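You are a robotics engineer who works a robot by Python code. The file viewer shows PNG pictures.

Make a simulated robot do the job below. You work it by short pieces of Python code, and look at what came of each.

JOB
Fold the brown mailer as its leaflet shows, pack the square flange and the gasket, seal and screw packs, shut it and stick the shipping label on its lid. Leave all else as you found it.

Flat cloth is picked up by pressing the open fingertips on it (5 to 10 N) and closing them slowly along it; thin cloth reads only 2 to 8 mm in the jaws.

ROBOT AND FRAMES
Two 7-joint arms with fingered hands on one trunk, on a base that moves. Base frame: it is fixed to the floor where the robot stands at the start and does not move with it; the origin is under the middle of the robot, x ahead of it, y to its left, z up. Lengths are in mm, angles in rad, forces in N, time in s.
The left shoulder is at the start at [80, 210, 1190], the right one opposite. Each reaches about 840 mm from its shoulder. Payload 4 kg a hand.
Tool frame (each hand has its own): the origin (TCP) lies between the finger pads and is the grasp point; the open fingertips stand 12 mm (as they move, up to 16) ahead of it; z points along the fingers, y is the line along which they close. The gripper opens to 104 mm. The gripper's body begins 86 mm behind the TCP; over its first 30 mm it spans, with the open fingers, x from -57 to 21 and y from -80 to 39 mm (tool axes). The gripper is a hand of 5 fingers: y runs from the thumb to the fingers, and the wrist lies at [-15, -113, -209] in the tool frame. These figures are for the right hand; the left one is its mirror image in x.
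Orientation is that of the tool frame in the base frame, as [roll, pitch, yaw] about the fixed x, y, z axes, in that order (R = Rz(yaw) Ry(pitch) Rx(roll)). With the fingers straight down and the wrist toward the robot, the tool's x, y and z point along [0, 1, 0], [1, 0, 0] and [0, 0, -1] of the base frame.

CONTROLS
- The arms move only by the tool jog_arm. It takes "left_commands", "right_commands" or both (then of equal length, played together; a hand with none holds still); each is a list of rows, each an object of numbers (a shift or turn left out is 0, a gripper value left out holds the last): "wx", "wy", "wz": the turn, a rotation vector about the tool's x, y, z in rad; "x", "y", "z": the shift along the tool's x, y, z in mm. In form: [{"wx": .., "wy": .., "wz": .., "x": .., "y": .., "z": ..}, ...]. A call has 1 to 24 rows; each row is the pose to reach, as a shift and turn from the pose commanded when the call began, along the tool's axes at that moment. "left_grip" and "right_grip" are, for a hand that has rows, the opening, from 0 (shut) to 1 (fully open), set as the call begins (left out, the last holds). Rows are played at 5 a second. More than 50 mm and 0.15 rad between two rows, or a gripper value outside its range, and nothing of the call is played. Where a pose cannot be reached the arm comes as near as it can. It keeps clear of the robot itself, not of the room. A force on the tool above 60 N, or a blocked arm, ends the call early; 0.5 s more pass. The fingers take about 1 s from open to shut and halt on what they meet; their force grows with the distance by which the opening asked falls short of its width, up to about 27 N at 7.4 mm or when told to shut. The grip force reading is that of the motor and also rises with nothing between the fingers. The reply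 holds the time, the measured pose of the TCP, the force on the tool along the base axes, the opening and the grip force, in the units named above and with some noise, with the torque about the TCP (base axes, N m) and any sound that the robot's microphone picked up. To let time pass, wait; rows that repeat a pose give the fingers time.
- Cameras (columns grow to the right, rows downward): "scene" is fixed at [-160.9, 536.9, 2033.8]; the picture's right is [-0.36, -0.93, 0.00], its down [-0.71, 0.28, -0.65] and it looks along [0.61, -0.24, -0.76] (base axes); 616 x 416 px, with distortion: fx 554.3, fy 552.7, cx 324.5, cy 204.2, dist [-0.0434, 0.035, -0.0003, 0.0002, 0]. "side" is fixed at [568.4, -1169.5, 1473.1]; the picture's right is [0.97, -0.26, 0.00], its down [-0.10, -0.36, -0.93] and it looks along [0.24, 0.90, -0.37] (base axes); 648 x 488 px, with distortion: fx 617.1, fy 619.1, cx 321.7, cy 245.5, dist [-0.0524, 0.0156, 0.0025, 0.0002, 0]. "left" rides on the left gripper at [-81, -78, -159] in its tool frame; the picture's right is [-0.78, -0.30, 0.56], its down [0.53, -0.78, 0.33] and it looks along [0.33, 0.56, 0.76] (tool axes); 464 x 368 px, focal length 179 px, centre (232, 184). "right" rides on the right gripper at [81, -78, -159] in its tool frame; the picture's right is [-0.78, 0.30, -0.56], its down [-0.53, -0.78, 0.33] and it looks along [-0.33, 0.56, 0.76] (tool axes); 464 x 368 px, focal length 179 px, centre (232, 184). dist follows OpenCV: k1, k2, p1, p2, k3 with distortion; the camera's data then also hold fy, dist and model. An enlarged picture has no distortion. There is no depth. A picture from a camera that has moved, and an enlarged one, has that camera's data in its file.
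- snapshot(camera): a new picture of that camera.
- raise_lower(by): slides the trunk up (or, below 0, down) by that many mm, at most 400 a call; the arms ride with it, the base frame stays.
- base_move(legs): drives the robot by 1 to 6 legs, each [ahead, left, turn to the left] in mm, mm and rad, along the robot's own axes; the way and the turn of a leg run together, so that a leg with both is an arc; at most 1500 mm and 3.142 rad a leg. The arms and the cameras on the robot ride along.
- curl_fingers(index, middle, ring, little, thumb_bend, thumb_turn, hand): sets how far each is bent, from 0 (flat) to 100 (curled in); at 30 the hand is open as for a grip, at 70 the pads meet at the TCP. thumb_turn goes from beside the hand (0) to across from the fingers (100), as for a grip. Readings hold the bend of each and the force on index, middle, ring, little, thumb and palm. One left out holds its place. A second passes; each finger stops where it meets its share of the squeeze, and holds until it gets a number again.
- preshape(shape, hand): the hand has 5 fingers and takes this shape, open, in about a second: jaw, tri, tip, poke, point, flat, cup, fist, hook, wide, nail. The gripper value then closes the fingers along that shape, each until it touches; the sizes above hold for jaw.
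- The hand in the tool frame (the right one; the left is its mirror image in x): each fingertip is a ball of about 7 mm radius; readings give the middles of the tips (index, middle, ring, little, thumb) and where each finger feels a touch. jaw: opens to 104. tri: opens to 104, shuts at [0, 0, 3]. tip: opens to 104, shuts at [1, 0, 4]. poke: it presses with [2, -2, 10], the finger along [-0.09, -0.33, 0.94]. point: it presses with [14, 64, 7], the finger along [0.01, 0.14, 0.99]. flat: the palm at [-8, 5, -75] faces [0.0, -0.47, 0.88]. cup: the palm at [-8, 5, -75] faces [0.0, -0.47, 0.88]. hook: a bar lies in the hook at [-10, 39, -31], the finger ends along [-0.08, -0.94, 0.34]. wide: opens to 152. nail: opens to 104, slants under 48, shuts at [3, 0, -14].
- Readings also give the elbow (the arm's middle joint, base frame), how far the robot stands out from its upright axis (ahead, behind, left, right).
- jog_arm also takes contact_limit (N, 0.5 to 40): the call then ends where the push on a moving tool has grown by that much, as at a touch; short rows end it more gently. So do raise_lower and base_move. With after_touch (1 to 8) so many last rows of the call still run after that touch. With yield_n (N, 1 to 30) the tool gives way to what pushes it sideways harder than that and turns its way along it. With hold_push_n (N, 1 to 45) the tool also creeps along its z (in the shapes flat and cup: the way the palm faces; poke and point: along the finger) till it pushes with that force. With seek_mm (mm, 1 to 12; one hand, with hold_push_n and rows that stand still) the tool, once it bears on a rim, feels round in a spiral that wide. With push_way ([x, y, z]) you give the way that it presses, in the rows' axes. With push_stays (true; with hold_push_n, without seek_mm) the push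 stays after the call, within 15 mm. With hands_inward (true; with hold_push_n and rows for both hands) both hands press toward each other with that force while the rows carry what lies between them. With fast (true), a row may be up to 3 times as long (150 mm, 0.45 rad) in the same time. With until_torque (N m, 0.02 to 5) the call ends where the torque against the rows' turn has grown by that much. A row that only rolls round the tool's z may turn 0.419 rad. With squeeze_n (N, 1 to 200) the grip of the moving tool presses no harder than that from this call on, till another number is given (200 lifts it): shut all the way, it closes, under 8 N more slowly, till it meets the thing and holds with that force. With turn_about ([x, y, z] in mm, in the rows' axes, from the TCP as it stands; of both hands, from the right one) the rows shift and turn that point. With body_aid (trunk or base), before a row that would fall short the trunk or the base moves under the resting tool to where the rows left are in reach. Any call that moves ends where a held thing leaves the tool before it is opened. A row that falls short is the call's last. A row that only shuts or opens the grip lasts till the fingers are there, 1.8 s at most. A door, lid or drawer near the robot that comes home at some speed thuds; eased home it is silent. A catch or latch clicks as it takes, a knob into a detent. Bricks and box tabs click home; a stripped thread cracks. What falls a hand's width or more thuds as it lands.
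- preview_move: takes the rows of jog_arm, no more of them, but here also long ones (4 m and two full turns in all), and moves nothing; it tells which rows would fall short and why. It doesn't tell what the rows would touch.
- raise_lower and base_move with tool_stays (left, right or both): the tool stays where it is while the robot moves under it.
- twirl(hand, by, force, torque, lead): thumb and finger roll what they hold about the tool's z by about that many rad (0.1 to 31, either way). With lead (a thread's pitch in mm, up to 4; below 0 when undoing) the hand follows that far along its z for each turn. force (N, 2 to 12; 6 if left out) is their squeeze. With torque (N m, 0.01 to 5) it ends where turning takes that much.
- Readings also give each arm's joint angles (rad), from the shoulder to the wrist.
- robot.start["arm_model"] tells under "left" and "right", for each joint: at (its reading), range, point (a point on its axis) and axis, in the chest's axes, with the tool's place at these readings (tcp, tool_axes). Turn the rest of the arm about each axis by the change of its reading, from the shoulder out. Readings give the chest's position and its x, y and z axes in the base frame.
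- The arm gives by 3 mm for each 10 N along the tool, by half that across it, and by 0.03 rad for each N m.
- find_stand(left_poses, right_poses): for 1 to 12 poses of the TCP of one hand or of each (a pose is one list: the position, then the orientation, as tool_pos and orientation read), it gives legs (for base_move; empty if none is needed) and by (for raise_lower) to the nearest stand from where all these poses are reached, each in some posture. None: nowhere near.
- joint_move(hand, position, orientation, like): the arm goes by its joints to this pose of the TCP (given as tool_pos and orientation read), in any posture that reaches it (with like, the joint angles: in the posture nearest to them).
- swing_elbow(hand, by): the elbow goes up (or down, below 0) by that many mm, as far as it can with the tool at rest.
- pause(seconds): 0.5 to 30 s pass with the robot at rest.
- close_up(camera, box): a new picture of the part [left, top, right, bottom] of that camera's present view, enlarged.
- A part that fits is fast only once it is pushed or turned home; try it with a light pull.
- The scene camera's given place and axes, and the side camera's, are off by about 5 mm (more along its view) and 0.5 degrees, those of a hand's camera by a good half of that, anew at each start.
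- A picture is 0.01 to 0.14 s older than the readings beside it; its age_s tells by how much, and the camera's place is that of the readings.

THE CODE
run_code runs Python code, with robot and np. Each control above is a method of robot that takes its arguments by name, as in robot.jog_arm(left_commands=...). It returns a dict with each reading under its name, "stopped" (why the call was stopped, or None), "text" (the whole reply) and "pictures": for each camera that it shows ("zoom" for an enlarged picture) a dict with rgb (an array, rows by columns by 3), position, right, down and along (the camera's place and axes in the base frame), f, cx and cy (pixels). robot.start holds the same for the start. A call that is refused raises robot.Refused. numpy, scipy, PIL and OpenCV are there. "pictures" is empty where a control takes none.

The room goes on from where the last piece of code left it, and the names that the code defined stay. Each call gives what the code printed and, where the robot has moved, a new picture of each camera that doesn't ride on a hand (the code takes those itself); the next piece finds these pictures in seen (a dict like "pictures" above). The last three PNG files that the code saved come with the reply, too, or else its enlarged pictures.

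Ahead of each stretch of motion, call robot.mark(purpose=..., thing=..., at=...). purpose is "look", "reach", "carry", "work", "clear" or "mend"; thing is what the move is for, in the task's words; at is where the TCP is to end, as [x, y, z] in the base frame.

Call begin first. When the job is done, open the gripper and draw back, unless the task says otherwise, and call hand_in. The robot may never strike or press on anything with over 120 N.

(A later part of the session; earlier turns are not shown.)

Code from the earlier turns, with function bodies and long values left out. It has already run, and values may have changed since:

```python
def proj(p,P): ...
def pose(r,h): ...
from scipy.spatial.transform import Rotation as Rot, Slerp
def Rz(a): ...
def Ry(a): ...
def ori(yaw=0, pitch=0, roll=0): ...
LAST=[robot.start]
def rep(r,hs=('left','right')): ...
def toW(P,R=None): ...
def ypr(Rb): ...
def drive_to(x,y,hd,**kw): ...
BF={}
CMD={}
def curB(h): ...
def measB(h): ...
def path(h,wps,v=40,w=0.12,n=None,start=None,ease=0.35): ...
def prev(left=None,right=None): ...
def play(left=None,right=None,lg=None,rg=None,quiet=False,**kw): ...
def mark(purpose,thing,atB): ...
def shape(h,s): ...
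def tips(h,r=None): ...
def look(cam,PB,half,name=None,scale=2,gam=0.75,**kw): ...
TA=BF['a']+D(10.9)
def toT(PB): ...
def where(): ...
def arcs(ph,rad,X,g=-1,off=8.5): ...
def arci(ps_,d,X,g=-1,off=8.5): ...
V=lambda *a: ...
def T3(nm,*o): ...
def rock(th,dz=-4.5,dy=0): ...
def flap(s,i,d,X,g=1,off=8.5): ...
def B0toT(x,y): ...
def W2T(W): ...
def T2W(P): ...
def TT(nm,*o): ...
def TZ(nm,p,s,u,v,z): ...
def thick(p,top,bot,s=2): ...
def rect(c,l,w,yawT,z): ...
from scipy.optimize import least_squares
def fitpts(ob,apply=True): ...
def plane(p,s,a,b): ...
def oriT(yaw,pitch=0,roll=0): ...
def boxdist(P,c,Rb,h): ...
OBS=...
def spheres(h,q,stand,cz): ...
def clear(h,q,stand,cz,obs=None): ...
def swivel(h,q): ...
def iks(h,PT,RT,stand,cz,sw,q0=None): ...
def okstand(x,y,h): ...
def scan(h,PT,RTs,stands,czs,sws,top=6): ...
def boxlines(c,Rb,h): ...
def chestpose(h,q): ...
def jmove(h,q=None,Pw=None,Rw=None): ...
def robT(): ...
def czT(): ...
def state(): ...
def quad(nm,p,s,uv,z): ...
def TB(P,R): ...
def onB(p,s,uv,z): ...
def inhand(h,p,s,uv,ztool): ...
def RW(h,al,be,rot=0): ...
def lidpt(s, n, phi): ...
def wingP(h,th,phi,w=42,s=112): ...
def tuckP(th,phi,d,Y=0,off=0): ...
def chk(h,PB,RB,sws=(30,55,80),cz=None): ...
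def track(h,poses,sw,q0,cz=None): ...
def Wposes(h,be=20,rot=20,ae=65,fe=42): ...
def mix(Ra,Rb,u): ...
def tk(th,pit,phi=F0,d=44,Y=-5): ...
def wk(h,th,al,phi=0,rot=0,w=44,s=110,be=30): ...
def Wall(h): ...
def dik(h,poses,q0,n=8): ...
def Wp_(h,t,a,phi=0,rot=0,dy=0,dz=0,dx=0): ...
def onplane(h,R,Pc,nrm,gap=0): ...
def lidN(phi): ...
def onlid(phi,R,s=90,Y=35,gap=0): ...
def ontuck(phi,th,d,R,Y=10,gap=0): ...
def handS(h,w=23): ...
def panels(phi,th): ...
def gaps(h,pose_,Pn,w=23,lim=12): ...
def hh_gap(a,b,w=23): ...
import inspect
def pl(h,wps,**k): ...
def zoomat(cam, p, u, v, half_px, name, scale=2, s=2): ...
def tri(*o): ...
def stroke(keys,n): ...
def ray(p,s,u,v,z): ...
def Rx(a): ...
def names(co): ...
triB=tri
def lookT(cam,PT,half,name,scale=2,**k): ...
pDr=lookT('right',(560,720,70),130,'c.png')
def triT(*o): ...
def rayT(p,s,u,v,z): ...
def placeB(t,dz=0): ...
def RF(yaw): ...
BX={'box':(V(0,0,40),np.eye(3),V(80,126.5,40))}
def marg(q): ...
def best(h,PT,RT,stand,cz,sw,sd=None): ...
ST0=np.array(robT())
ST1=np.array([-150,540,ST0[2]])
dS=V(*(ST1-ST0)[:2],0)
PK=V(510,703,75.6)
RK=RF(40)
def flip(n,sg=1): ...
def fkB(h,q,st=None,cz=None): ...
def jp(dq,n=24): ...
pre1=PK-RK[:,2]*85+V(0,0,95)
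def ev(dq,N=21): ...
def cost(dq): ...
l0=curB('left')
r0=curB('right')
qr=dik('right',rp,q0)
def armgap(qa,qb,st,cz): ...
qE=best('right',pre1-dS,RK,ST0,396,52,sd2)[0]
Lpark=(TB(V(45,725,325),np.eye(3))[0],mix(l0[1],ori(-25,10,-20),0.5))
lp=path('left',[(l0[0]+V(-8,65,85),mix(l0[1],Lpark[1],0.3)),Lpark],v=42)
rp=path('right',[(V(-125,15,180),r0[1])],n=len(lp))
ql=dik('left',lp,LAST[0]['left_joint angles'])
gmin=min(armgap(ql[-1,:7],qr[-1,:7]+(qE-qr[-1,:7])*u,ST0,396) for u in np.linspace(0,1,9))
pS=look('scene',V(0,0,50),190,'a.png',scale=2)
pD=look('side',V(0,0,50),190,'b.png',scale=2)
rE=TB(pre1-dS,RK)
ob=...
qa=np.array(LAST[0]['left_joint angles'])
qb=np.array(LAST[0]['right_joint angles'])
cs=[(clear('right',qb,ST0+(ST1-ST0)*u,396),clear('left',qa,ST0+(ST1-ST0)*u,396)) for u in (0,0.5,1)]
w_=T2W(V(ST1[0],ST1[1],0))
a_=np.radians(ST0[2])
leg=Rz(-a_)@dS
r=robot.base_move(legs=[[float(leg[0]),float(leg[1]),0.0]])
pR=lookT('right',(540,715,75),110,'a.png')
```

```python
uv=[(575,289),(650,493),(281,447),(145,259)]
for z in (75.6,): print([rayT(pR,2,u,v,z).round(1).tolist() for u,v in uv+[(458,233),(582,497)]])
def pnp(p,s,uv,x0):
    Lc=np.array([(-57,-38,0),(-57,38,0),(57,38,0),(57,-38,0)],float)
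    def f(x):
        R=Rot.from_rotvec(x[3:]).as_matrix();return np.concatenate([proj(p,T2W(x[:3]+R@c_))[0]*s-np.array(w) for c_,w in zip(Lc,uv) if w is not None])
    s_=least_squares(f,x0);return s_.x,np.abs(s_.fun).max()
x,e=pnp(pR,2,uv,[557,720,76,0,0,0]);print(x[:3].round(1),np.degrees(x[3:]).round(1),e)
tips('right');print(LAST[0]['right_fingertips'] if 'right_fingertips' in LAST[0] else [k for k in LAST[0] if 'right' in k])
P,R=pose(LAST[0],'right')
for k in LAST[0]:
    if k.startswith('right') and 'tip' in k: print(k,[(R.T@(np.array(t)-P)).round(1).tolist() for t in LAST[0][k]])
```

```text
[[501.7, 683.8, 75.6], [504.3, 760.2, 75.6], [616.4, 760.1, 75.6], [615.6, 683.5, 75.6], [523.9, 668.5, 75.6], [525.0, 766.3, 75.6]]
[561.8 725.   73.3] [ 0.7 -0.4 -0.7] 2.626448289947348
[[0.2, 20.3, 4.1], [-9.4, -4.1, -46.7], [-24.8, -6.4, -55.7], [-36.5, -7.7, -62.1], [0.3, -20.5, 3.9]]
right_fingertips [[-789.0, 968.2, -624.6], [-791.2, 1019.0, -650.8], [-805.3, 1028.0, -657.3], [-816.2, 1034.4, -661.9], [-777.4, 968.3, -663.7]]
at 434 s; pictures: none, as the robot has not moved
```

```python
PKc=V(511,703,75.2);PK=PKc-4*RK[:,2]
wps=[TB(V(463,663,118),RK),TB(V(480,677,81),RK),TB(PK-RK[:,2]*12,RK),TB(PK,RK)]
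rp=path('right',wps,v=16);print(len(rp),[toT(p[0]).round().tolist() for p in rp])
qr=dik('right',rp,LAST[0]['right_joint angles']);st=robT()
bad=False
for i in range(0,len(rp),2):
    c={k:v for k,v in clear('right',qr[i,:7],st,czT()).items() if v<40};print(qr[i].round(2),c)
    if any(v<12 for k,v in c.items() if k!='disp/hand'): bad=True
prev(right=rp)
if not bad:
    mark('reach','shipping label',rp[-1][0])
    r=play(right=rp);state()
    pR=lookT('right',(520,705,75),70,'a.png')
    pL=lookT('left',(500,700,75),130,'b.png')
```

```text
10 [[449.0, 651.0, 161.0], [452.0, 654.0, 149.0], [457.0, 658.0, 136.0], [461.0, 662.0, 122.0], [467.0, 666.0, 107.0], [473.0, 671.0, 91.0], [480.0, 677.0, 81.0], [490.0, 685.0, 77.0], [500.0, 694.0, 75.0], [508.0, 700.0, 75.0]]
[ 0.    0.97 -1.22  1.33 -2.59  0.84  0.44 53.82] {'leaf/hand': 23}
[-0.03  0.95 -1.23  1.24 -2.61  0.77  0.44 53.96] {'leaf/hand': 15}
[-0.09  0.94 -1.23  1.12 -2.62  0.67  0.43 54.57] {'leaf/hand': 17}
[-0.16  0.94 -1.23  0.97 -2.59  0.57  0.41 56.01] {'leaf/hand': 31, 'disp/hand': 37}
[-0.27  1.   -1.21  0.79 -2.5   0.5   0.36 58.76] {'leaf/hand': 25, 'disp/hand': 15}
preview: every row is in reach
right fingertips at the last pose, as now bent (base frame): [[959.0, 475.0, 855.0], [936.0, 429.0, 879.0], [918.0, 425.0, 882.0], [905.0, 422.0, 883.0], [959.0, 474.0, 895.0]]
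t 438.9 stopped: None
  right B [274.7 346.5  76.1] ypr [ 122.   -89.8 -101.3] F [-0.4  0.5  0.1] w 27.7 gf 0.1 ff [0.0, 0.0, 0.1, 0.0, 0.1, 0.0]
stand [-146.6  538.7   -8. ] cz 395
  left T [199.7 821.6 323.5] yprT [-43.2   4.5 -24.4] sw 75 {}
  right T [508.  701.1  76.1] yprT [ 118.6  -89.8 -101.3] sw 59 {'leaf/hand': 22, 'leaf/l7': 33, 'disp/hand': 9, 'gusR/hand': 54}
at 441 s; pictures: scene, side, a.png, b.png
```

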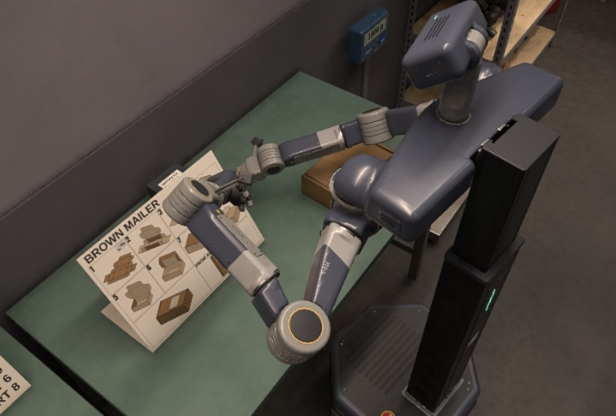

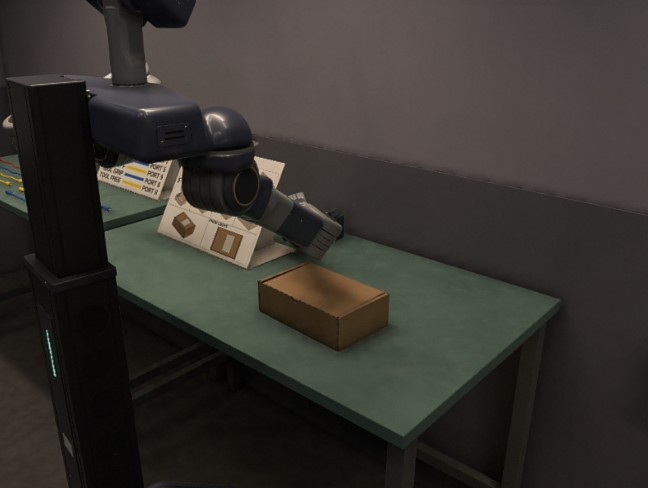

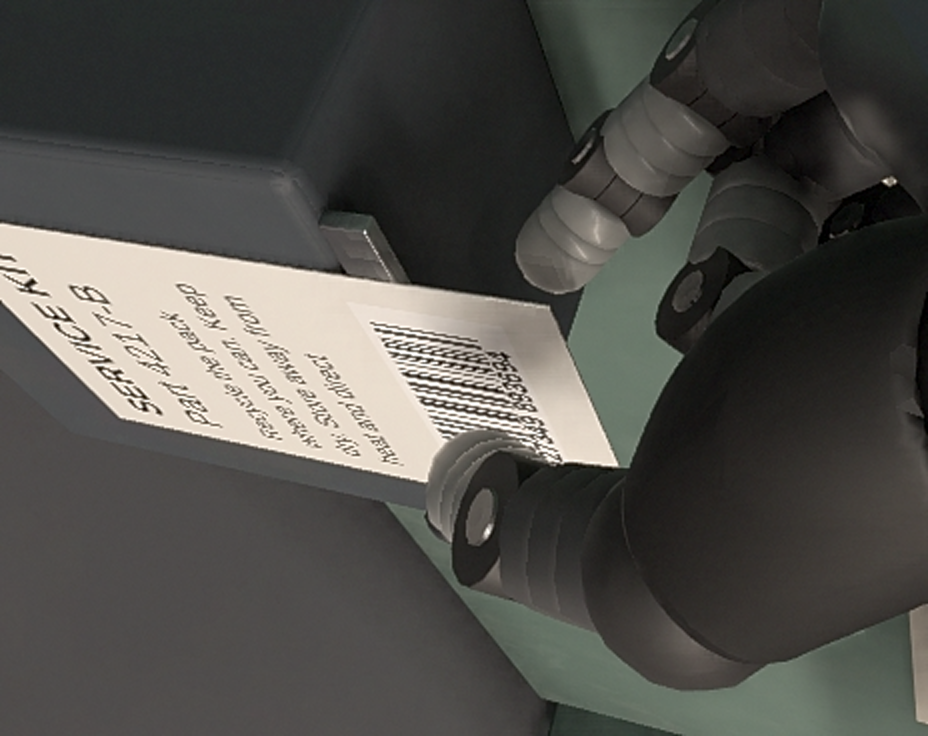

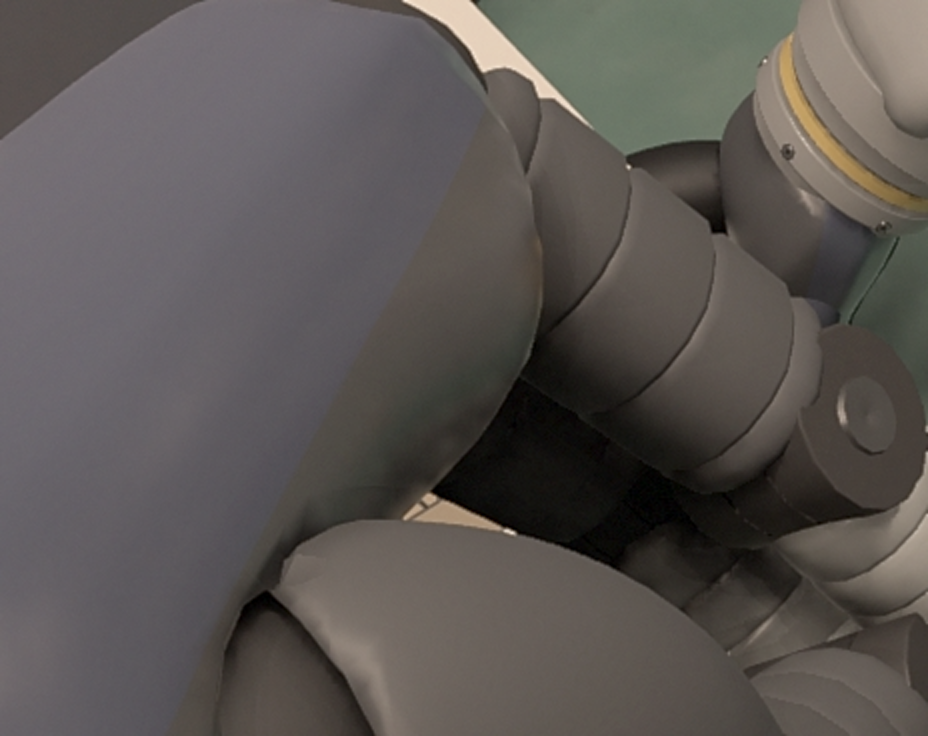

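```python
for z in (74,75.6,77): print(z,[rayT(pR,2,u,v,z).round(1).tolist() for u,v in ((550,306),(118,416),(364,229))])
P,R=pose(LAST[0],'right')
for nm,t in (('index',(0.2,20.3,4.1)),('thumb',(0.3,-20.5,3.9)),('mid',(0.3,0,4))): print(nm,(proj(pR,P+R@np.array(t))[0]*2).round(),W2T(P+R@np.array(t)).round(1))
print(triT((pR,2,550,306),(pDr,2,530,407)).round(1))
```

```text
74 [[500.9, 684.3, 74.0], [617.9, 760.6, 74.0], [524.4, 670.5, 74.0]]
75.6 [[499.7, 681.3, 75.6], [614.3, 756.1, 75.6], [522.6, 667.8, 75.6]]
77 [[498.6, 678.6, 77.0], [611.2, 752.2, 77.0], [521.1, 665.4, 77.0]]
index [552. 261.] [511.2 703.6  55.8]
thumb [467. 505.] [511.2 703.3  96.6]
mid [512. 375.] [511.2 703.4  76.1]
[500.2 682.7  75.2]
at 441 s; pictures: none, as the robot has not moved
```

```python
c0=curB('right')
r=play(right=[(c0[0]+V(0,0,-0.5),c0[1])]*4,rg=0,squeeze_n=7)
tips('right');print(r['right_touch'] if 'right_touch' in r else [k for k in r if 'right' in k])
pR=lookT('right',(540,712,75),90,'a.png')
```

```text
t 445.8 stopped: None
  right B [274.4 346.   74.9] ypr [-136.7  -90.    -0. ] F [-0.3  0.3  1. ] w 0.0 gf 6.9 ff [4.6, 0.0, 0.1, 0.1, 5.2, 0.0]
[[1.9, -0.9, 3.6], None, None, None, [0.3, -1.9, 3.0]]
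at 447 s; pictures: scene, side, a.png
```

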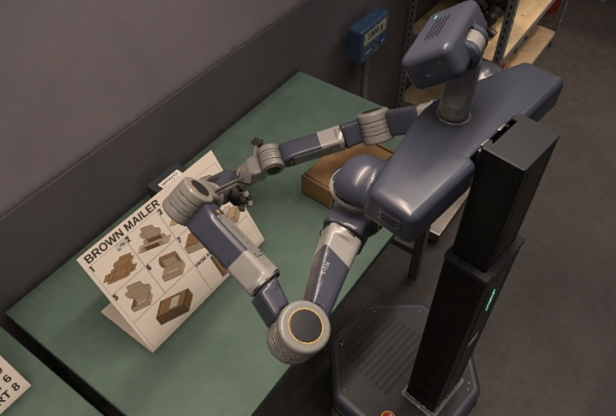

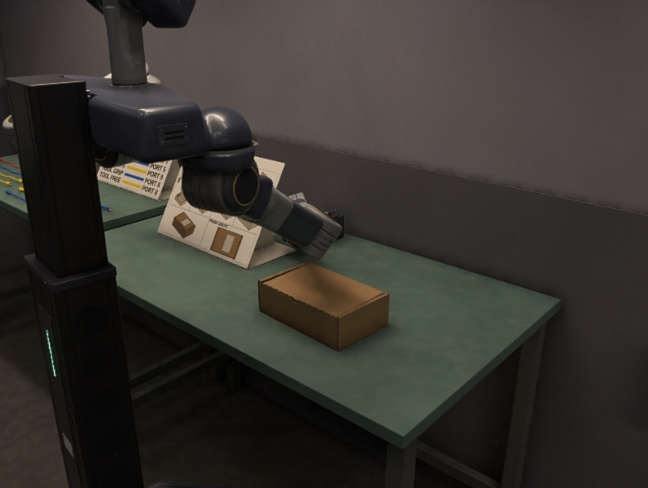

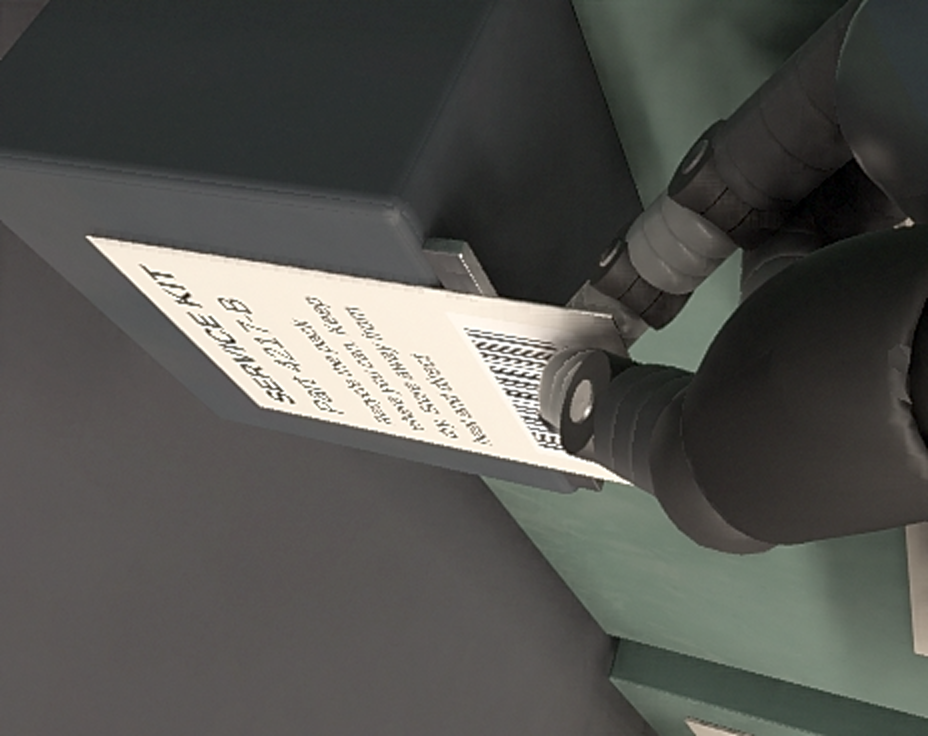

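```python
c0=curB('right');PT0=toT(c0[0])
rp=[TB(PT0+V(dx,dy,dz),RK) for dx,dy,dz in ((-2,0,1.5),(-5,0,4),(-9,0,8),(-13,-1,13),(-17,-3,20),(-20,-7,28))]
mark('carry','shipping label',placeB(20)[0])
r=play(right=rp,contact_limit=8)
print(r['right_touch'])
pR=lookT('right',(525,705,100),100,'a.png')
```

```text
t 449.6 stopped: None
  right B [255.4 337.2 101.6] ypr [144.9 -89.9 -78.5] F [0.3 0.3 0.1] w 0.0 gf 7.2 ff [5.3, 0.0, 0.1, 0.0, 5.2, 0.0]
[[1.0, -0.4, 3.2], None, None, None, [0.7, -0.9, 2.3]]
at 451 s; pictures: scene, side, a.png
```

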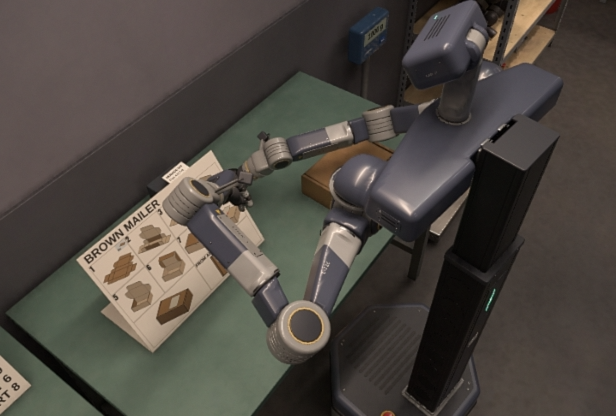

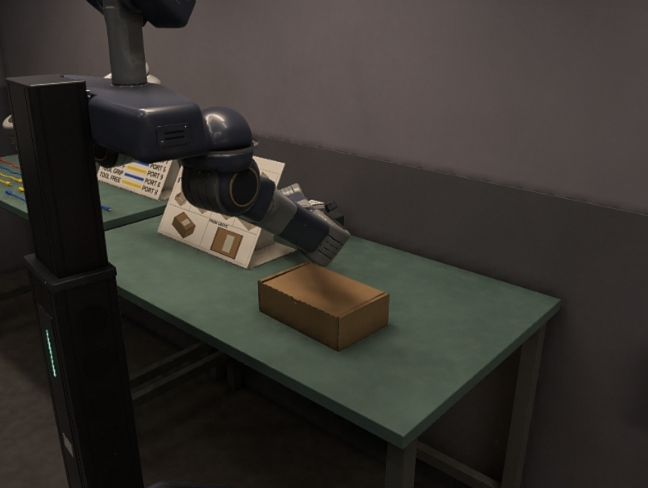

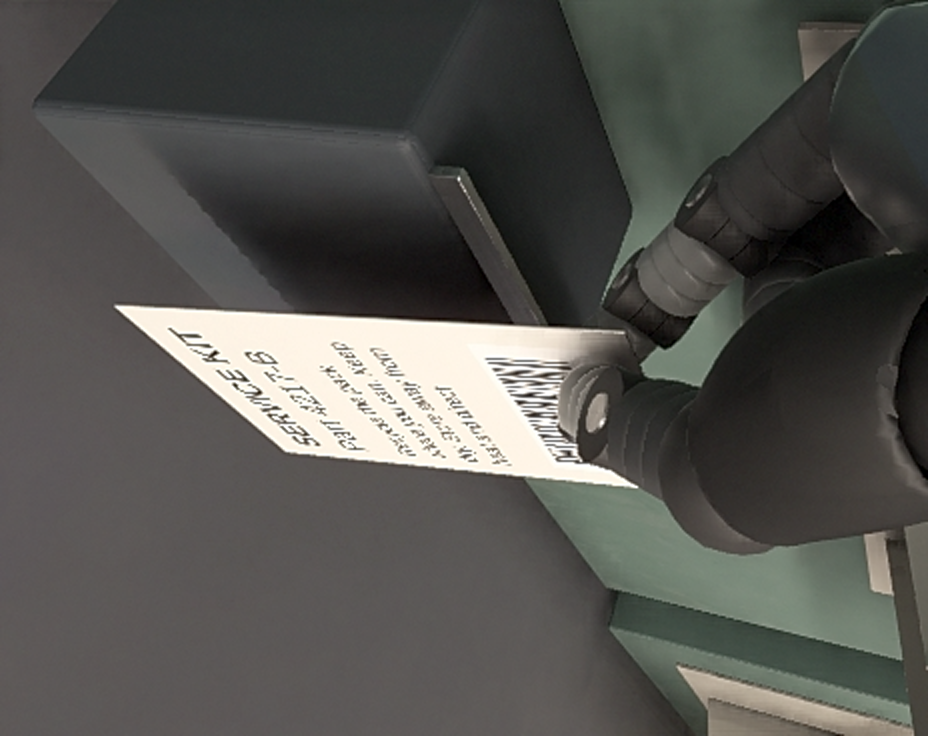

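```python
Lc=np.array([(-57,-38,0),(-57,38,0),(57,38,0),(57,-38,0)],float)
def inhand2(views,extra=[],x0=None):
    "label pose in the right tool frame; views: (pic,scale,[4 uv or None]); extra: (pic,scale,edge i,j,uv)"
    P,R=pose(LAST[0],'right');R0=RK.T;c0=V(0.8,-0.7,3)+R0@V(46,18,0)
    def un(x): return c0+x[:3],R0@Rot.from_rotvec(x[3:]).as_matrix()
    def f(x):
        c,Rl=un(x);o=[]
        W=[P+R@(c+Rl@k) for k in Lc]
        for p,s,uv in views:
            k_=np.linalg.norm(np.array(p['position'])-P)/p['f']/s
            o+=[(proj(p,w)[0]*s-np.array(u))*k_ for w,u in zip(W,uv) if u is not None]
        for p,s,i,j,u in extra:
            k_=np.linalg.norm(np.array(p['position'])-P)/p['f']/s
            a_=proj(p,W[i])[0]*s;b_=proj(p,W[j])[0]*s;d=(b_-a_)/np.linalg.norm(b_-a_);e=np.array(u)-a_;o.append([(d[0]*e[1]-d[1]*e[0])*k_])
        o.append([(V(0.8,-0.7,3)-c)@Rl[:,2]*1.0])
        return np.concatenate(o)
    s_=least_squares(f,np.zeros(6));c,Rl=un(s_.x)
    print('rot deg (about label x,y,z)',np.degrees(s_.x[3:]).round(1),'pinch in label',(Rl.T@(V(0.8,-0.7,3)-c)).round(1),'res',s_.fun.round(1));return c,Rl
cL,RLb=inhand2([(pR,2,[(625,333),None,(285,452),(114,304)])],[(pR,2,1,2,(636,488))])
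P,R=pose(LAST[0],'right');print([W2T(P+R@(cL+RLb@k)).round(0).tolist() for k in Lc])
pS=lookT('scene',(560,720,110),90,'a.png')
```

```text
rot deg (about label x,y,z) [-1.1 -5.6 -0.1] pinch in label [-45.7 -17.6   0.4] res [ 0.1  0.2  0.5 -0.  -0.6 -0.1  0.3  0.4]
[[480.0, 674.0, 101.0], [480.0, 750.0, 100.0], [593.0, 750.0, 111.0], [593.0, 674.0, 112.0]]
at 453 s; pictures: a.png
```

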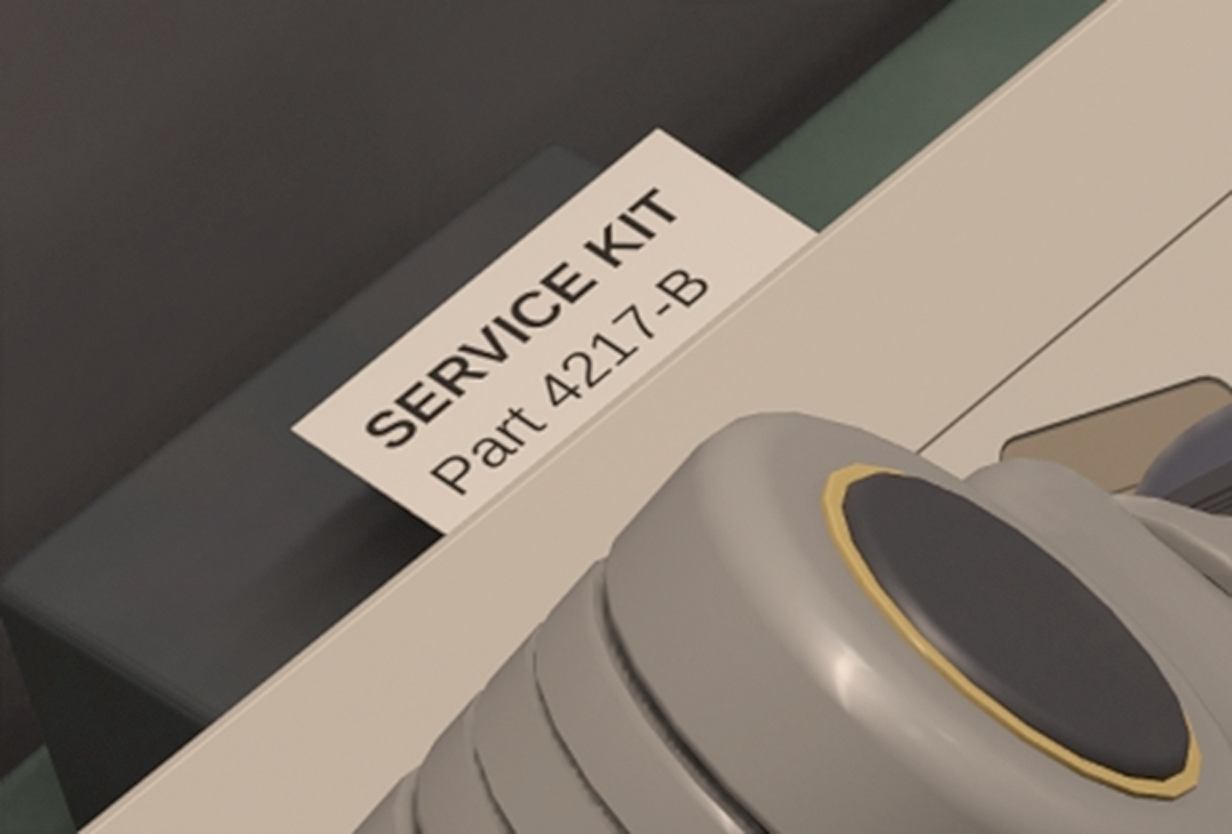

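```python
cL,RLb=inhand2([(pR,2,[(625,333),None,(285,452),(114,304)]),(pS,2,[None,None,(291,428),(658,128)])],[(pR,2,1,2,(636,488))])
def lay(t,dz=0,dx=0,Y=-20):
    Rl=Ry(np.radians(t));c=V(57+dx,Y,79.8+dz)-57*Rl[:,0];R=Rl@RLb.T
    return c-R@cL,R
for t in (12,14,16,18,20): print(t,lay(t)[0].round(1),gaps('right',lay(t),BX,0,30),gaps('right',lay(t),BX,10,30))
S1=np.array(robT());dS=V(*(S1-ST0)[:2],0);dSB=Rz(TA-BF['a'])@dS;print(dS.round(),dSB.round())
hov=lay(17,55);E=(hov[0]+dSB,hov[1]);c0=curB('right')
wps=[(TB(V(480,650,122),RK)[0],c0[1]),(TB(V(455,580,160),RK)[0],mix(c0[1],E[1],0.25)),E]
rp=path('right',wps,v=30,w=0.1);print(len(rp))
qr=dik('right',rp,LAST[0]['right_joint angles'])
for i in range(len(rp)):
    C=np.array([toT(rp[i][0]+rp[i][1]@(cL+RLb@k)) for k in Lc])
    print(toT(rp[i][0]).round(),'lab minX %.0f maxY %.0f minz %.0f'%(C[:,0].min(),C[:,1].max(),C[:,2].min()),qr[i].round(2),{k:v for k,v in clear('right',qr[i,:7],S1,czT()).items() if v<45})
prev(right=rp)
```

```text
rot deg (about label x,y,z) [-1.  -6.1 -0.7] pinch in label [-46.9 -19.3   0.9] res [-0.4  0.4 -0.6  0.4 -1.3  0.5  0.5  0.8  0.6  1.   0.5  0.9]
12 [-47.3 -40.6 102.5] {'box': (-9, 2)} {'box': (-8, 2)}
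14 [-46.5 -40.6 106.1] {'box': (-6, 2)} {'box': (-8, 2)}
16 [-45.5 -40.6 109.7] {'box': (-1, 2)} {'box': (-3, 2)}
18 [-44.4 -40.6 113.3] {'box': (4, 2)} {'box': (1, 2)}
20 [-43.1 -40.6 116.8] {'box': (8, 2)} {'box': (6, 2)}
[161.  93.   0.] [156. 102.   0.]
13
[485. 676. 110.] lab minX 478 maxY 735 minz 108 [-0.15  0.98 -1.21  1.01 -2.55  0.64  0.39 56.  ] {'leaf/hand': 23, 'disp/hand': 32}
[482. 657. 119.] lab minX 474 maxY 715 minz 117 [-0.07  0.97 -1.22  1.1  -2.54  0.68  0.37 55.35] {'leaf/hand': 29, 'disp/hand': 44}
[476. 635. 131.] lab minX 469 maxY 694 minz 129 [ 0.01  0.97 -1.23  1.19 -2.5   0.74  0.34 54.86] {'leaf/hand': 42}
[469. 612. 146.] lab minX 461 maxY 671 minz 144 [ 0.09  0.98 -1.23  1.29 -2.44  0.82  0.31 54.46] {}
[459. 589. 158.] lab minX 451 maxY 647 minz 157 [ 0.17  0.98 -1.23  1.38 -2.38  0.89  0.29 53.97] {}
[447. 565. 161.] lab minX 440 maxY 623 minz 158 [ 0.26  0.97 -1.23  1.45 -2.33  0.95  0.27 53.3 ] {}
[433. 541. 163.] lab minX 425 maxY 600 minz 155 [ 0.34  0.96 -1.24  1.53 -2.28  1.02  0.25 52.57] {}
[417. 517. 164.] lab minX 409 maxY 576 minz 151 [ 0.43  0.94 -1.24  1.6  -2.23  1.08  0.24 51.81] {}
[399. 495. 165.] lab minX 391 maxY 554 minz 148 [ 0.51  0.93 -1.25  1.67 -2.18  1.14  0.22 51.04] {'box/hand': 41}
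[380. 475. 166.] lab minX 372 maxY 534 minz 144 [ 0.6   0.91 -1.26  1.74 -2.14  1.2   0.22 50.29] {'box/hand': 40}
[361. 456. 166.] lab minX 353 maxY 515 minz 141 [ 0.68  0.9  -1.26  1.81 -2.1   1.26  0.21 49.59] {'box/hand': 35}
[343. 440. 166.] lab minX 335 maxY 499 minz 138 [ 0.76  0.88 -1.27  1.86 -2.06  1.31  0.2  48.96] {'box/hand': 36}
[328. 426. 166.] lab minX 320 maxY 485 minz 135 [ 0.83  0.87 -1.28  1.91 -2.03  1.36  0.19 48.43] {'box/hand': 37}
preview: every row is in reach
right fingertips at the last pose, as now bent (base frame): [[959.0, 145.0, 961.0], [935.0, 94.0, 988.0], [918.0, 92.0, 995.0], [907.0, 92.0, 1001.0], [961.0, 146.0, 972.0]]
at 456 s; pictures: scene, side
```

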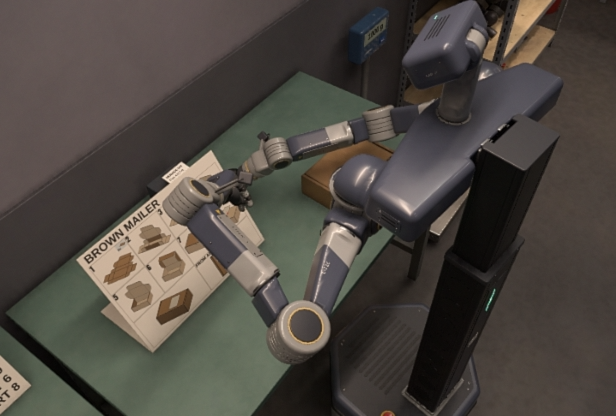

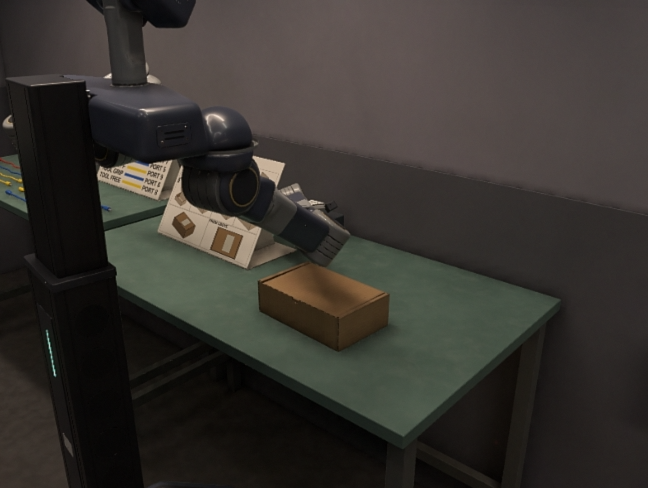

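```python
mark('carry','shipping label',lay(18)[0])
r=play(right=rp)
if r['stopped'] is None and r['right_finger forces'][0]>2:
    leg=Rz(-np.radians(S1[2]))@(-dS)
    r=robot.base_move(legs=[[float(leg[0]),float(leg[1]),0.0]]);LAST[0]=r;CMD.clear();rep(r)
state()
P,R=measB('right');cB=P+R@cL;print(cB.round(1))
pR=look('right',cB+V(0,0,-15),110,'a.png',scale=2)
pS=look('scene',V(0,0,90),170,'b.png',scale=2)
pD=look('side',V(0,0,100),170,'c.png',scale=2)
```

```text
t 459.2 stopped: None
  right B [110.8  61.5 167. ] ypr [177.8 -66.9 -42.9] F [-0.   0.1 -0.7] w 0.0 gf 7.2 ff [5.7, 0.0, 0.0, 0.0, 5.7, 0.1]
t 461.6 stopped: None
  left B [-193.3  347.6  324.2] ypr [-39.8   4.5 -24.4] F [ 1.  -0.1  0.9] w 0.3 gf 26.9 ff [0.0, 0.0, 0.0, 0.1, 0.1, 0.0]
  right B [-43.3 -39.2 166.9] ypr [177.7 -66.8 -42.8] F [-0.1 -0.   0.1] w 0.0 gf 6.6 ff [5.6, 0.0, 0.0, 0.1, 5.5, 0.0]
stand [-310.   447.8   -8.3] cz 395
  left T [ 40.8 729.6 324.2] yprT [-43.2   4.5 -24.4] sw 75 {}
  right T [167.9 334.7 166.9] yprT [174.3 -66.8 -42.8] sw 49 {'box/hand': 41}
[  4.1 -18.7 151.8]
at 466 s; pictures: scene, side, a.png, b.png, c.png
```

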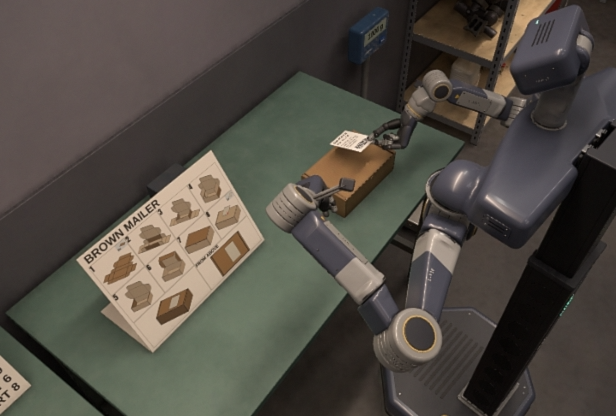

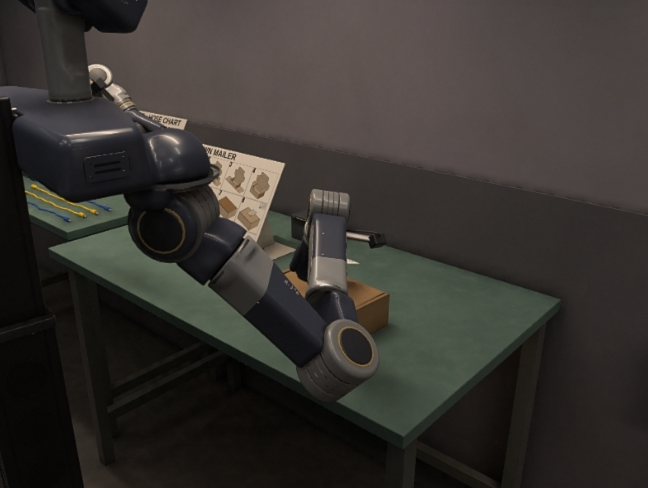

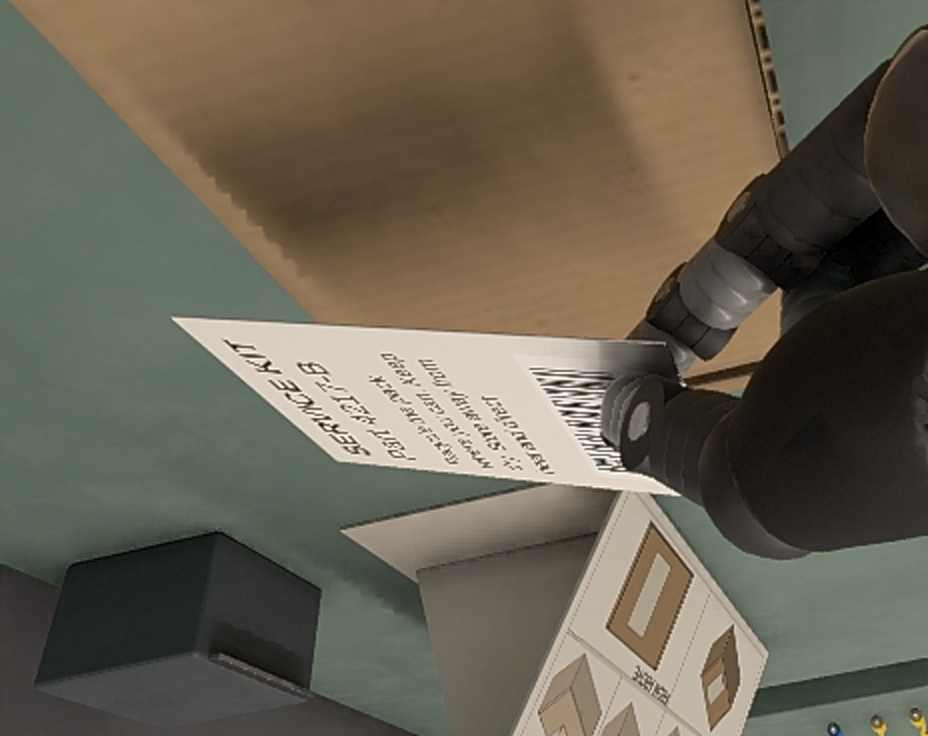

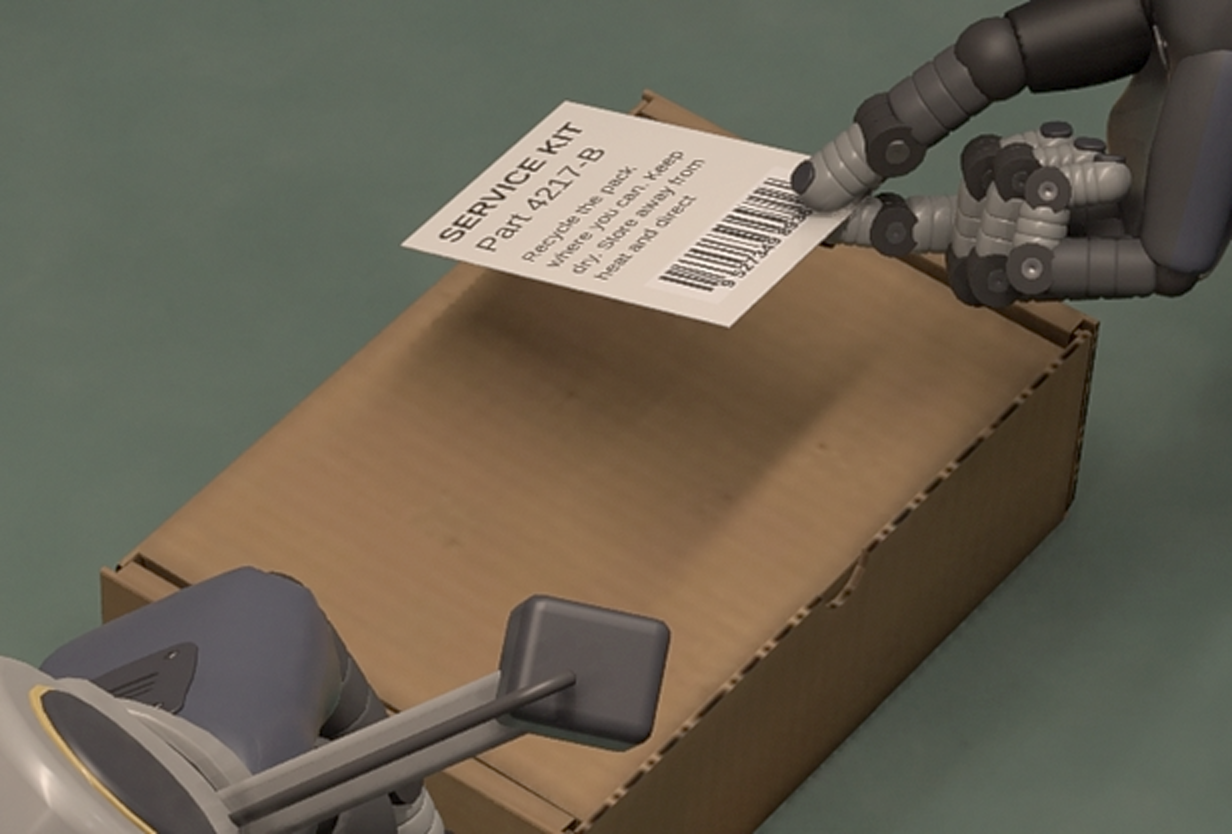

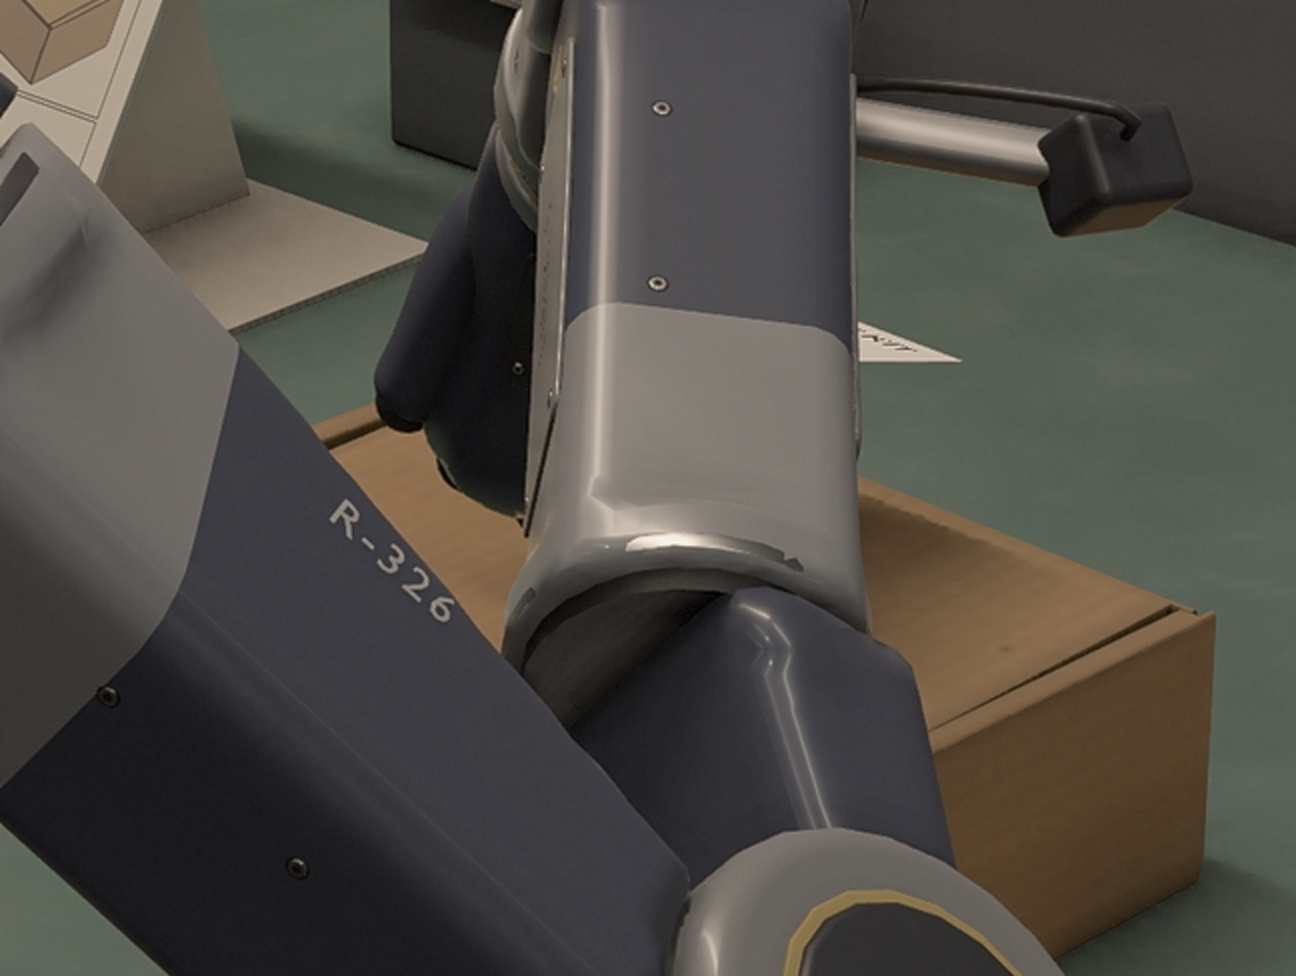

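```python
cL,RLb=inhand2([(pR,2,[(665,344),None,(338,462),(171,318)]),(pS,2,[None,(730,327),(401,245),(567,100)]),(pD,2,[None,None,None,(963,360)])],[(pR,2,1,2,(678,495))])
P,R=measB('right');print([(P+R@(cL+RLb@k)).round(1).tolist() for k in Lc],np.degrees(Rot.from_matrix(R@RLb).as_euler('xyz')).round(1))
print('far right tri',triB((pS,2,567,100),(pD,2,963,360),(pR,2,171,318)).round(1),'far left',triB((pS,2,401,245),(pR,2,338,462)).round(1))
fitpts([(pS,2,(80,126.3,80),100,569),(pS,2,(80,-126.3,80),647,89),(pS,2,(-80,-126.3,80),1100,323),(pD,2,(80,-126.3,80),1216,614),(pD,2,(80,-126.3,1),1202,879)],apply=False)
for t in (16,18,19): print(t,lay(t)[0].round(1),gaps('right',lay(t),BX,0,30),gaps('right',lay(t),BX,10,30))
l0=curB('left');print(np.round(ypr(l0[1]),1),np.array(LAST[0]['left_joint angles']).round(2))
tips('left');print(LAST[0]['left_fingertips'])
for yp in ((-40,4.5,-24.4),(-40,10,-10),(-45,10,0),(-50,0,0),(-30,15,0)):
    Rr=ori(*yp);pp=(onplane('left',Rr,V(44,-15,82),V(np.sin(0.31),0,np.cos(0.31))),Rr)
    q=dik('left',path('left',[pp],v=40),LAST[0]['left_joint angles'])[-1];print(yp,pp[0].round(),q.round(2),'hh %.0f'%hh_gap(pp,lay(18),0))
```

```text
rot deg (about label x,y,z) [-1.  -6.3 -0.3] pinch in label [-47.3 -18.9   2.1] res [-0.7  1.6 -1.3  1.2 -2.1  1.3  1.2  0.9  1.2  0.9  0.6  1.  -0.1  1.3  1.7  2.1]
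[[-50.2, -57.1, 167.3], [-50.6, 18.9, 167.3], [58.5, 19.5, 134.2], [58.9, -56.5, 134.2]] [ 0.  16.9  0.3]
far right tri [ 58.5 -56.3 134.6] far left [ 58.5  19.9 133.7]
shift [0.3 0.1] turn -0.22 [0.8 0.4 0.8 0.9 0.4]
16 [-45.6 -40.2 110.9] {'box': (0, 2)} {'box': (-2, 2)}
18 [-44.4 -40.2 114.5] {'box': (5, 2)} {'box': (3, 2)}
19 [-43.8 -40.2 116.3] {'box': (7, 2)} {'box': (5, 2)}
[-39.8   4.5 -24.4] [ 1.86  1.56 -1.17  1.8  -0.76  1.53  2.75]
[[-8.2, -2.6, 2.2], [9.7, -8.2, -2.7], [24.5, -3.9, -65.4], [36.5, -5.6, -69.6], [0.2, 10.0, -2.7]]
(-40, 4.5, -24.4) [ 47. -17.  95.] [ 0.47  1.31 -1.67  1.18 -1.36  0.63  3.17 86.41] hh 69
(-40, 10, -10) [ 50. -17.  94.] [ 0.47  1.38 -1.78  1.37 -1.93  0.51  3.65 92.43] hh 66
(-45, 10, 0) [ 50. -16.  94.] [ 0.44  1.39 -1.77  1.41 -2.13  0.59  3.7  91.9 ] hh 54
(-50, 0, 0) [ 49. -12.  94.] [ 0.35  1.48 -1.8   1.27 -1.72  0.69  3.37 97.71] hh 63
(-30, 15, 0) [ 51. -17.  95.] [ 0.43  1.26 -1.71  1.52 -2.65  0.81  4.2  83.04] hh 19
at 466 s; pictures: none, as the robot has not moved
```

```python
TL=np.array(LAST[0]['left_fingertips'])[[0,1,4]]
def ontip(R,Pc,nrm,gap=0):
    T_=TL@R.T;dn=T_@nrm;i=int(dn.argmin());return np.array(Pc,float)+np.array(nrm)*(7.5+gap)-T_[i],i,(dn-dn.min()).round(1)
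tl=np.radians(18);nL=V(np.sin(tl),0,np.cos(tl));Pc=V(57,-18,80)+13*V(-np.cos(tl),0,np.sin(tl));print(Pc)
for yp in ((-55,0,-30),(-55,0,-20),(-60,-5,-25),(-65,0,-20),(-50,-5,-30)):
    Rr=ori(*yp);P_,i,dn=ontip(Rr,Pc,nL);pp=(P_,Rr)
    q=dik('left',path('left',[pp],v=40),LAST[0]['left_joint angles'])[-1];print(yp,P_.round(),i,dn,ontip(Rr,Pc,V(0,0,1))[1:],q.round(2),'hh %.0f'%hh_gap(pp,lay(18),0))
```

```text
[ 44.64 -18.    84.02]
(-55, 0, -30) [ 44. -30.  94.] 1 [0.9 0.  5.7] (1, array([4.7, 0. , 4.7])) [ 0.27  1.28 -1.52  0.81 -1.06  0.99  2.7  80.89] hh 65
(-55, 0, -20) [ 55. -15.  90.] 0 [0.  2.2 6.3] (1, array([1.5, 0. , 3.2])) [ 0.32  1.33 -1.58  0.92 -1.2   0.9   2.77 84.18] hh 78
(-60, -5, -25) [ 55. -16.  89.] 0 [0.  1.5 4.3] (1, array([2.6, 0. , 2.4])) [ 0.18  1.34 -1.54  0.66 -1.08  1.11  2.62 84.26] hh 78
(-65, 0, -20) [ 56. -17.  90.] 0 [0. 3. 6.] (1, array([1.5, 0. , 3.2])) [ 0.23  1.32 -1.52  0.74 -1.11  1.06  2.51 82.1 ] hh 77
(-50, -5, -30) [ 45. -31.  93.] 1 [0.9 0.  4.7] (1, array([4.2, 0. , 3.1])) [ 0.26  1.32 -1.58  0.83 -1.1   0.97  2.88 84.5 ] hh 67
at 466 s; pictures: none, as the robot has not moved
```

```python
RP=ori(-58,-2,-18);Pc=V(57,-24,80)+16*V(-np.cos(tl),0,np.sin(tl))
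P_,i,dn=ontip(RP,Pc,nL,gap=12);print(P_.round(),i,dn,(P_+TL@RP.T).round())
l0=curB('left')
lp=path('left',[(V(-60,190,255),mix(l0[1],RP,0.45)),(V(45,30,165),RP),(P_+V(0,3,16),RP),(P_,RP)],v=42,w=0.12);n=len(lp);print(n)
r0=curB('right');rE=lay(18,0.5)
k=min(9,n-3);U=np.linspace(0,1,k+1)[1:];U=1-(1-U)**1.8
rp=[(r0[0]+(rE[0]-r0[0])*V(min(1,u*1.3),min(1,u*1.3),u),mix(r0[1],rE[1],min(1,u*1.3))) for u in U]+[rE]*(n-k)
ql=dik('left',lp,LAST[0]['left_joint angles']);qr=dik('right',rp,LAST[0]['right_joint angles']);st=robT();bad=False
for i in range(n):
    C=np.array([rp[i][0]+rp[i][1]@(cL+RLb@k_) for k_ in Lc]);cc_=C.mean(0)
    g=gaps('left',lp[i],{'lab':(cc_,rp[i][1]@RLb,V(57,38,0.5))},0,40);ag=armgap(ql[i,:7],qr[i,:7],st,czT())
    cl={k_:v for k_,v in {**clear('left',ql[i,:7],st,czT()),**{'R'+a_:b_ for a_,b_ in clear('right',qr[i,:7],st,czT()).items()}}.items() if v<35 and 'box/hand' not in k_}
    print(lp[i][0].round(),g,round(ag),cl,ql[i,6].round(2))
    if cl and min(cl.values())<15: bad=True
prev(left=lp,right=rp)
if not bad:
    mark('carry','shipping label',rE[0])
    r=play(left=lp,right=rp)
    pR=look('right',V(0,-20,90),110,'a.png',scale=2)
    pL=look('left',V(10,-20,90),110,'b.png',scale=2)
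    pS=look('scene',V(0,0,90),170,'c.png',scale=2)
```

```text
[ 56. -22. 103.] 0 [0.  3.3 6.1] [[ 48. -24. 103.]
 [ 61.  -9. 103.]
 [ 63. -30. 105.]]
14
[-176.  329.  317.] {} 347 {} 2.78
[-155.  307.  308.] {} 323 {} 2.81
[-133.  281.  297.] {} 297 {} 2.85
[-110.  254.  285.] {} 268 {} 2.88
[-86. 224. 271.] {} 239 {} 2.91
[-62. 193. 256.] {} 210 {} 2.93
[-38. 161. 241.] {} 183 {} 2.93
[-13. 128. 224.] {} 161 {} 2.92
[ 11.  96. 207.] {} 146 {} 2.89
[ 30.  65. 189.] {} 136 {} 2.85
[ 43.  36. 170.] {} 124 {} 2.81
[ 51.   8. 149.] {} 115 {} 2.8
[ 56. -15. 127.] {'lab': (32, 8)} 105 {} 2.78
[ 56. -22. 103.] {'lab': (9, 8)} 96 {} 2.75
preview: every row is in reach
left fingertips at the last pose, as now bent (base frame): [[948.0, 38.0, 902.0], [952.0, 58.0, 902.0], [973.0, 84.0, 956.0], [978.0, 96.0, 957.0], [963.0, 41.0, 904.0]]
right fingertips at the last pose, as now bent (base frame): [[877.0, -21.0, 909.0], [852.0, -72.0, 937.0], [836.0, -73.0, 944.0], [824.0, -73.0, 950.0], [878.0, -20.0, 920.0]]
t 472.0 stopped: None
  left B [ 56.  -20.1 103.5] ypr [-58.1  -2.  -18.1] F [ 0.2  0.7 -0.2] w 0.3 gf 27.1 ff [0.0, 0.0, 0.1, 0.0, 0.0, 0.1]
  right B [-44.  -40.2 113.7] ypr [178.  -65.8 -42. ] F [ 0.1 -1.1 -0.5] w 0.0 gf 7.6 ff [5.7, 0.0, 0.0, 0.1, 5.5, 0.0]
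at 476 s; pictures: scene, side, a.png, b.png, c.png
```

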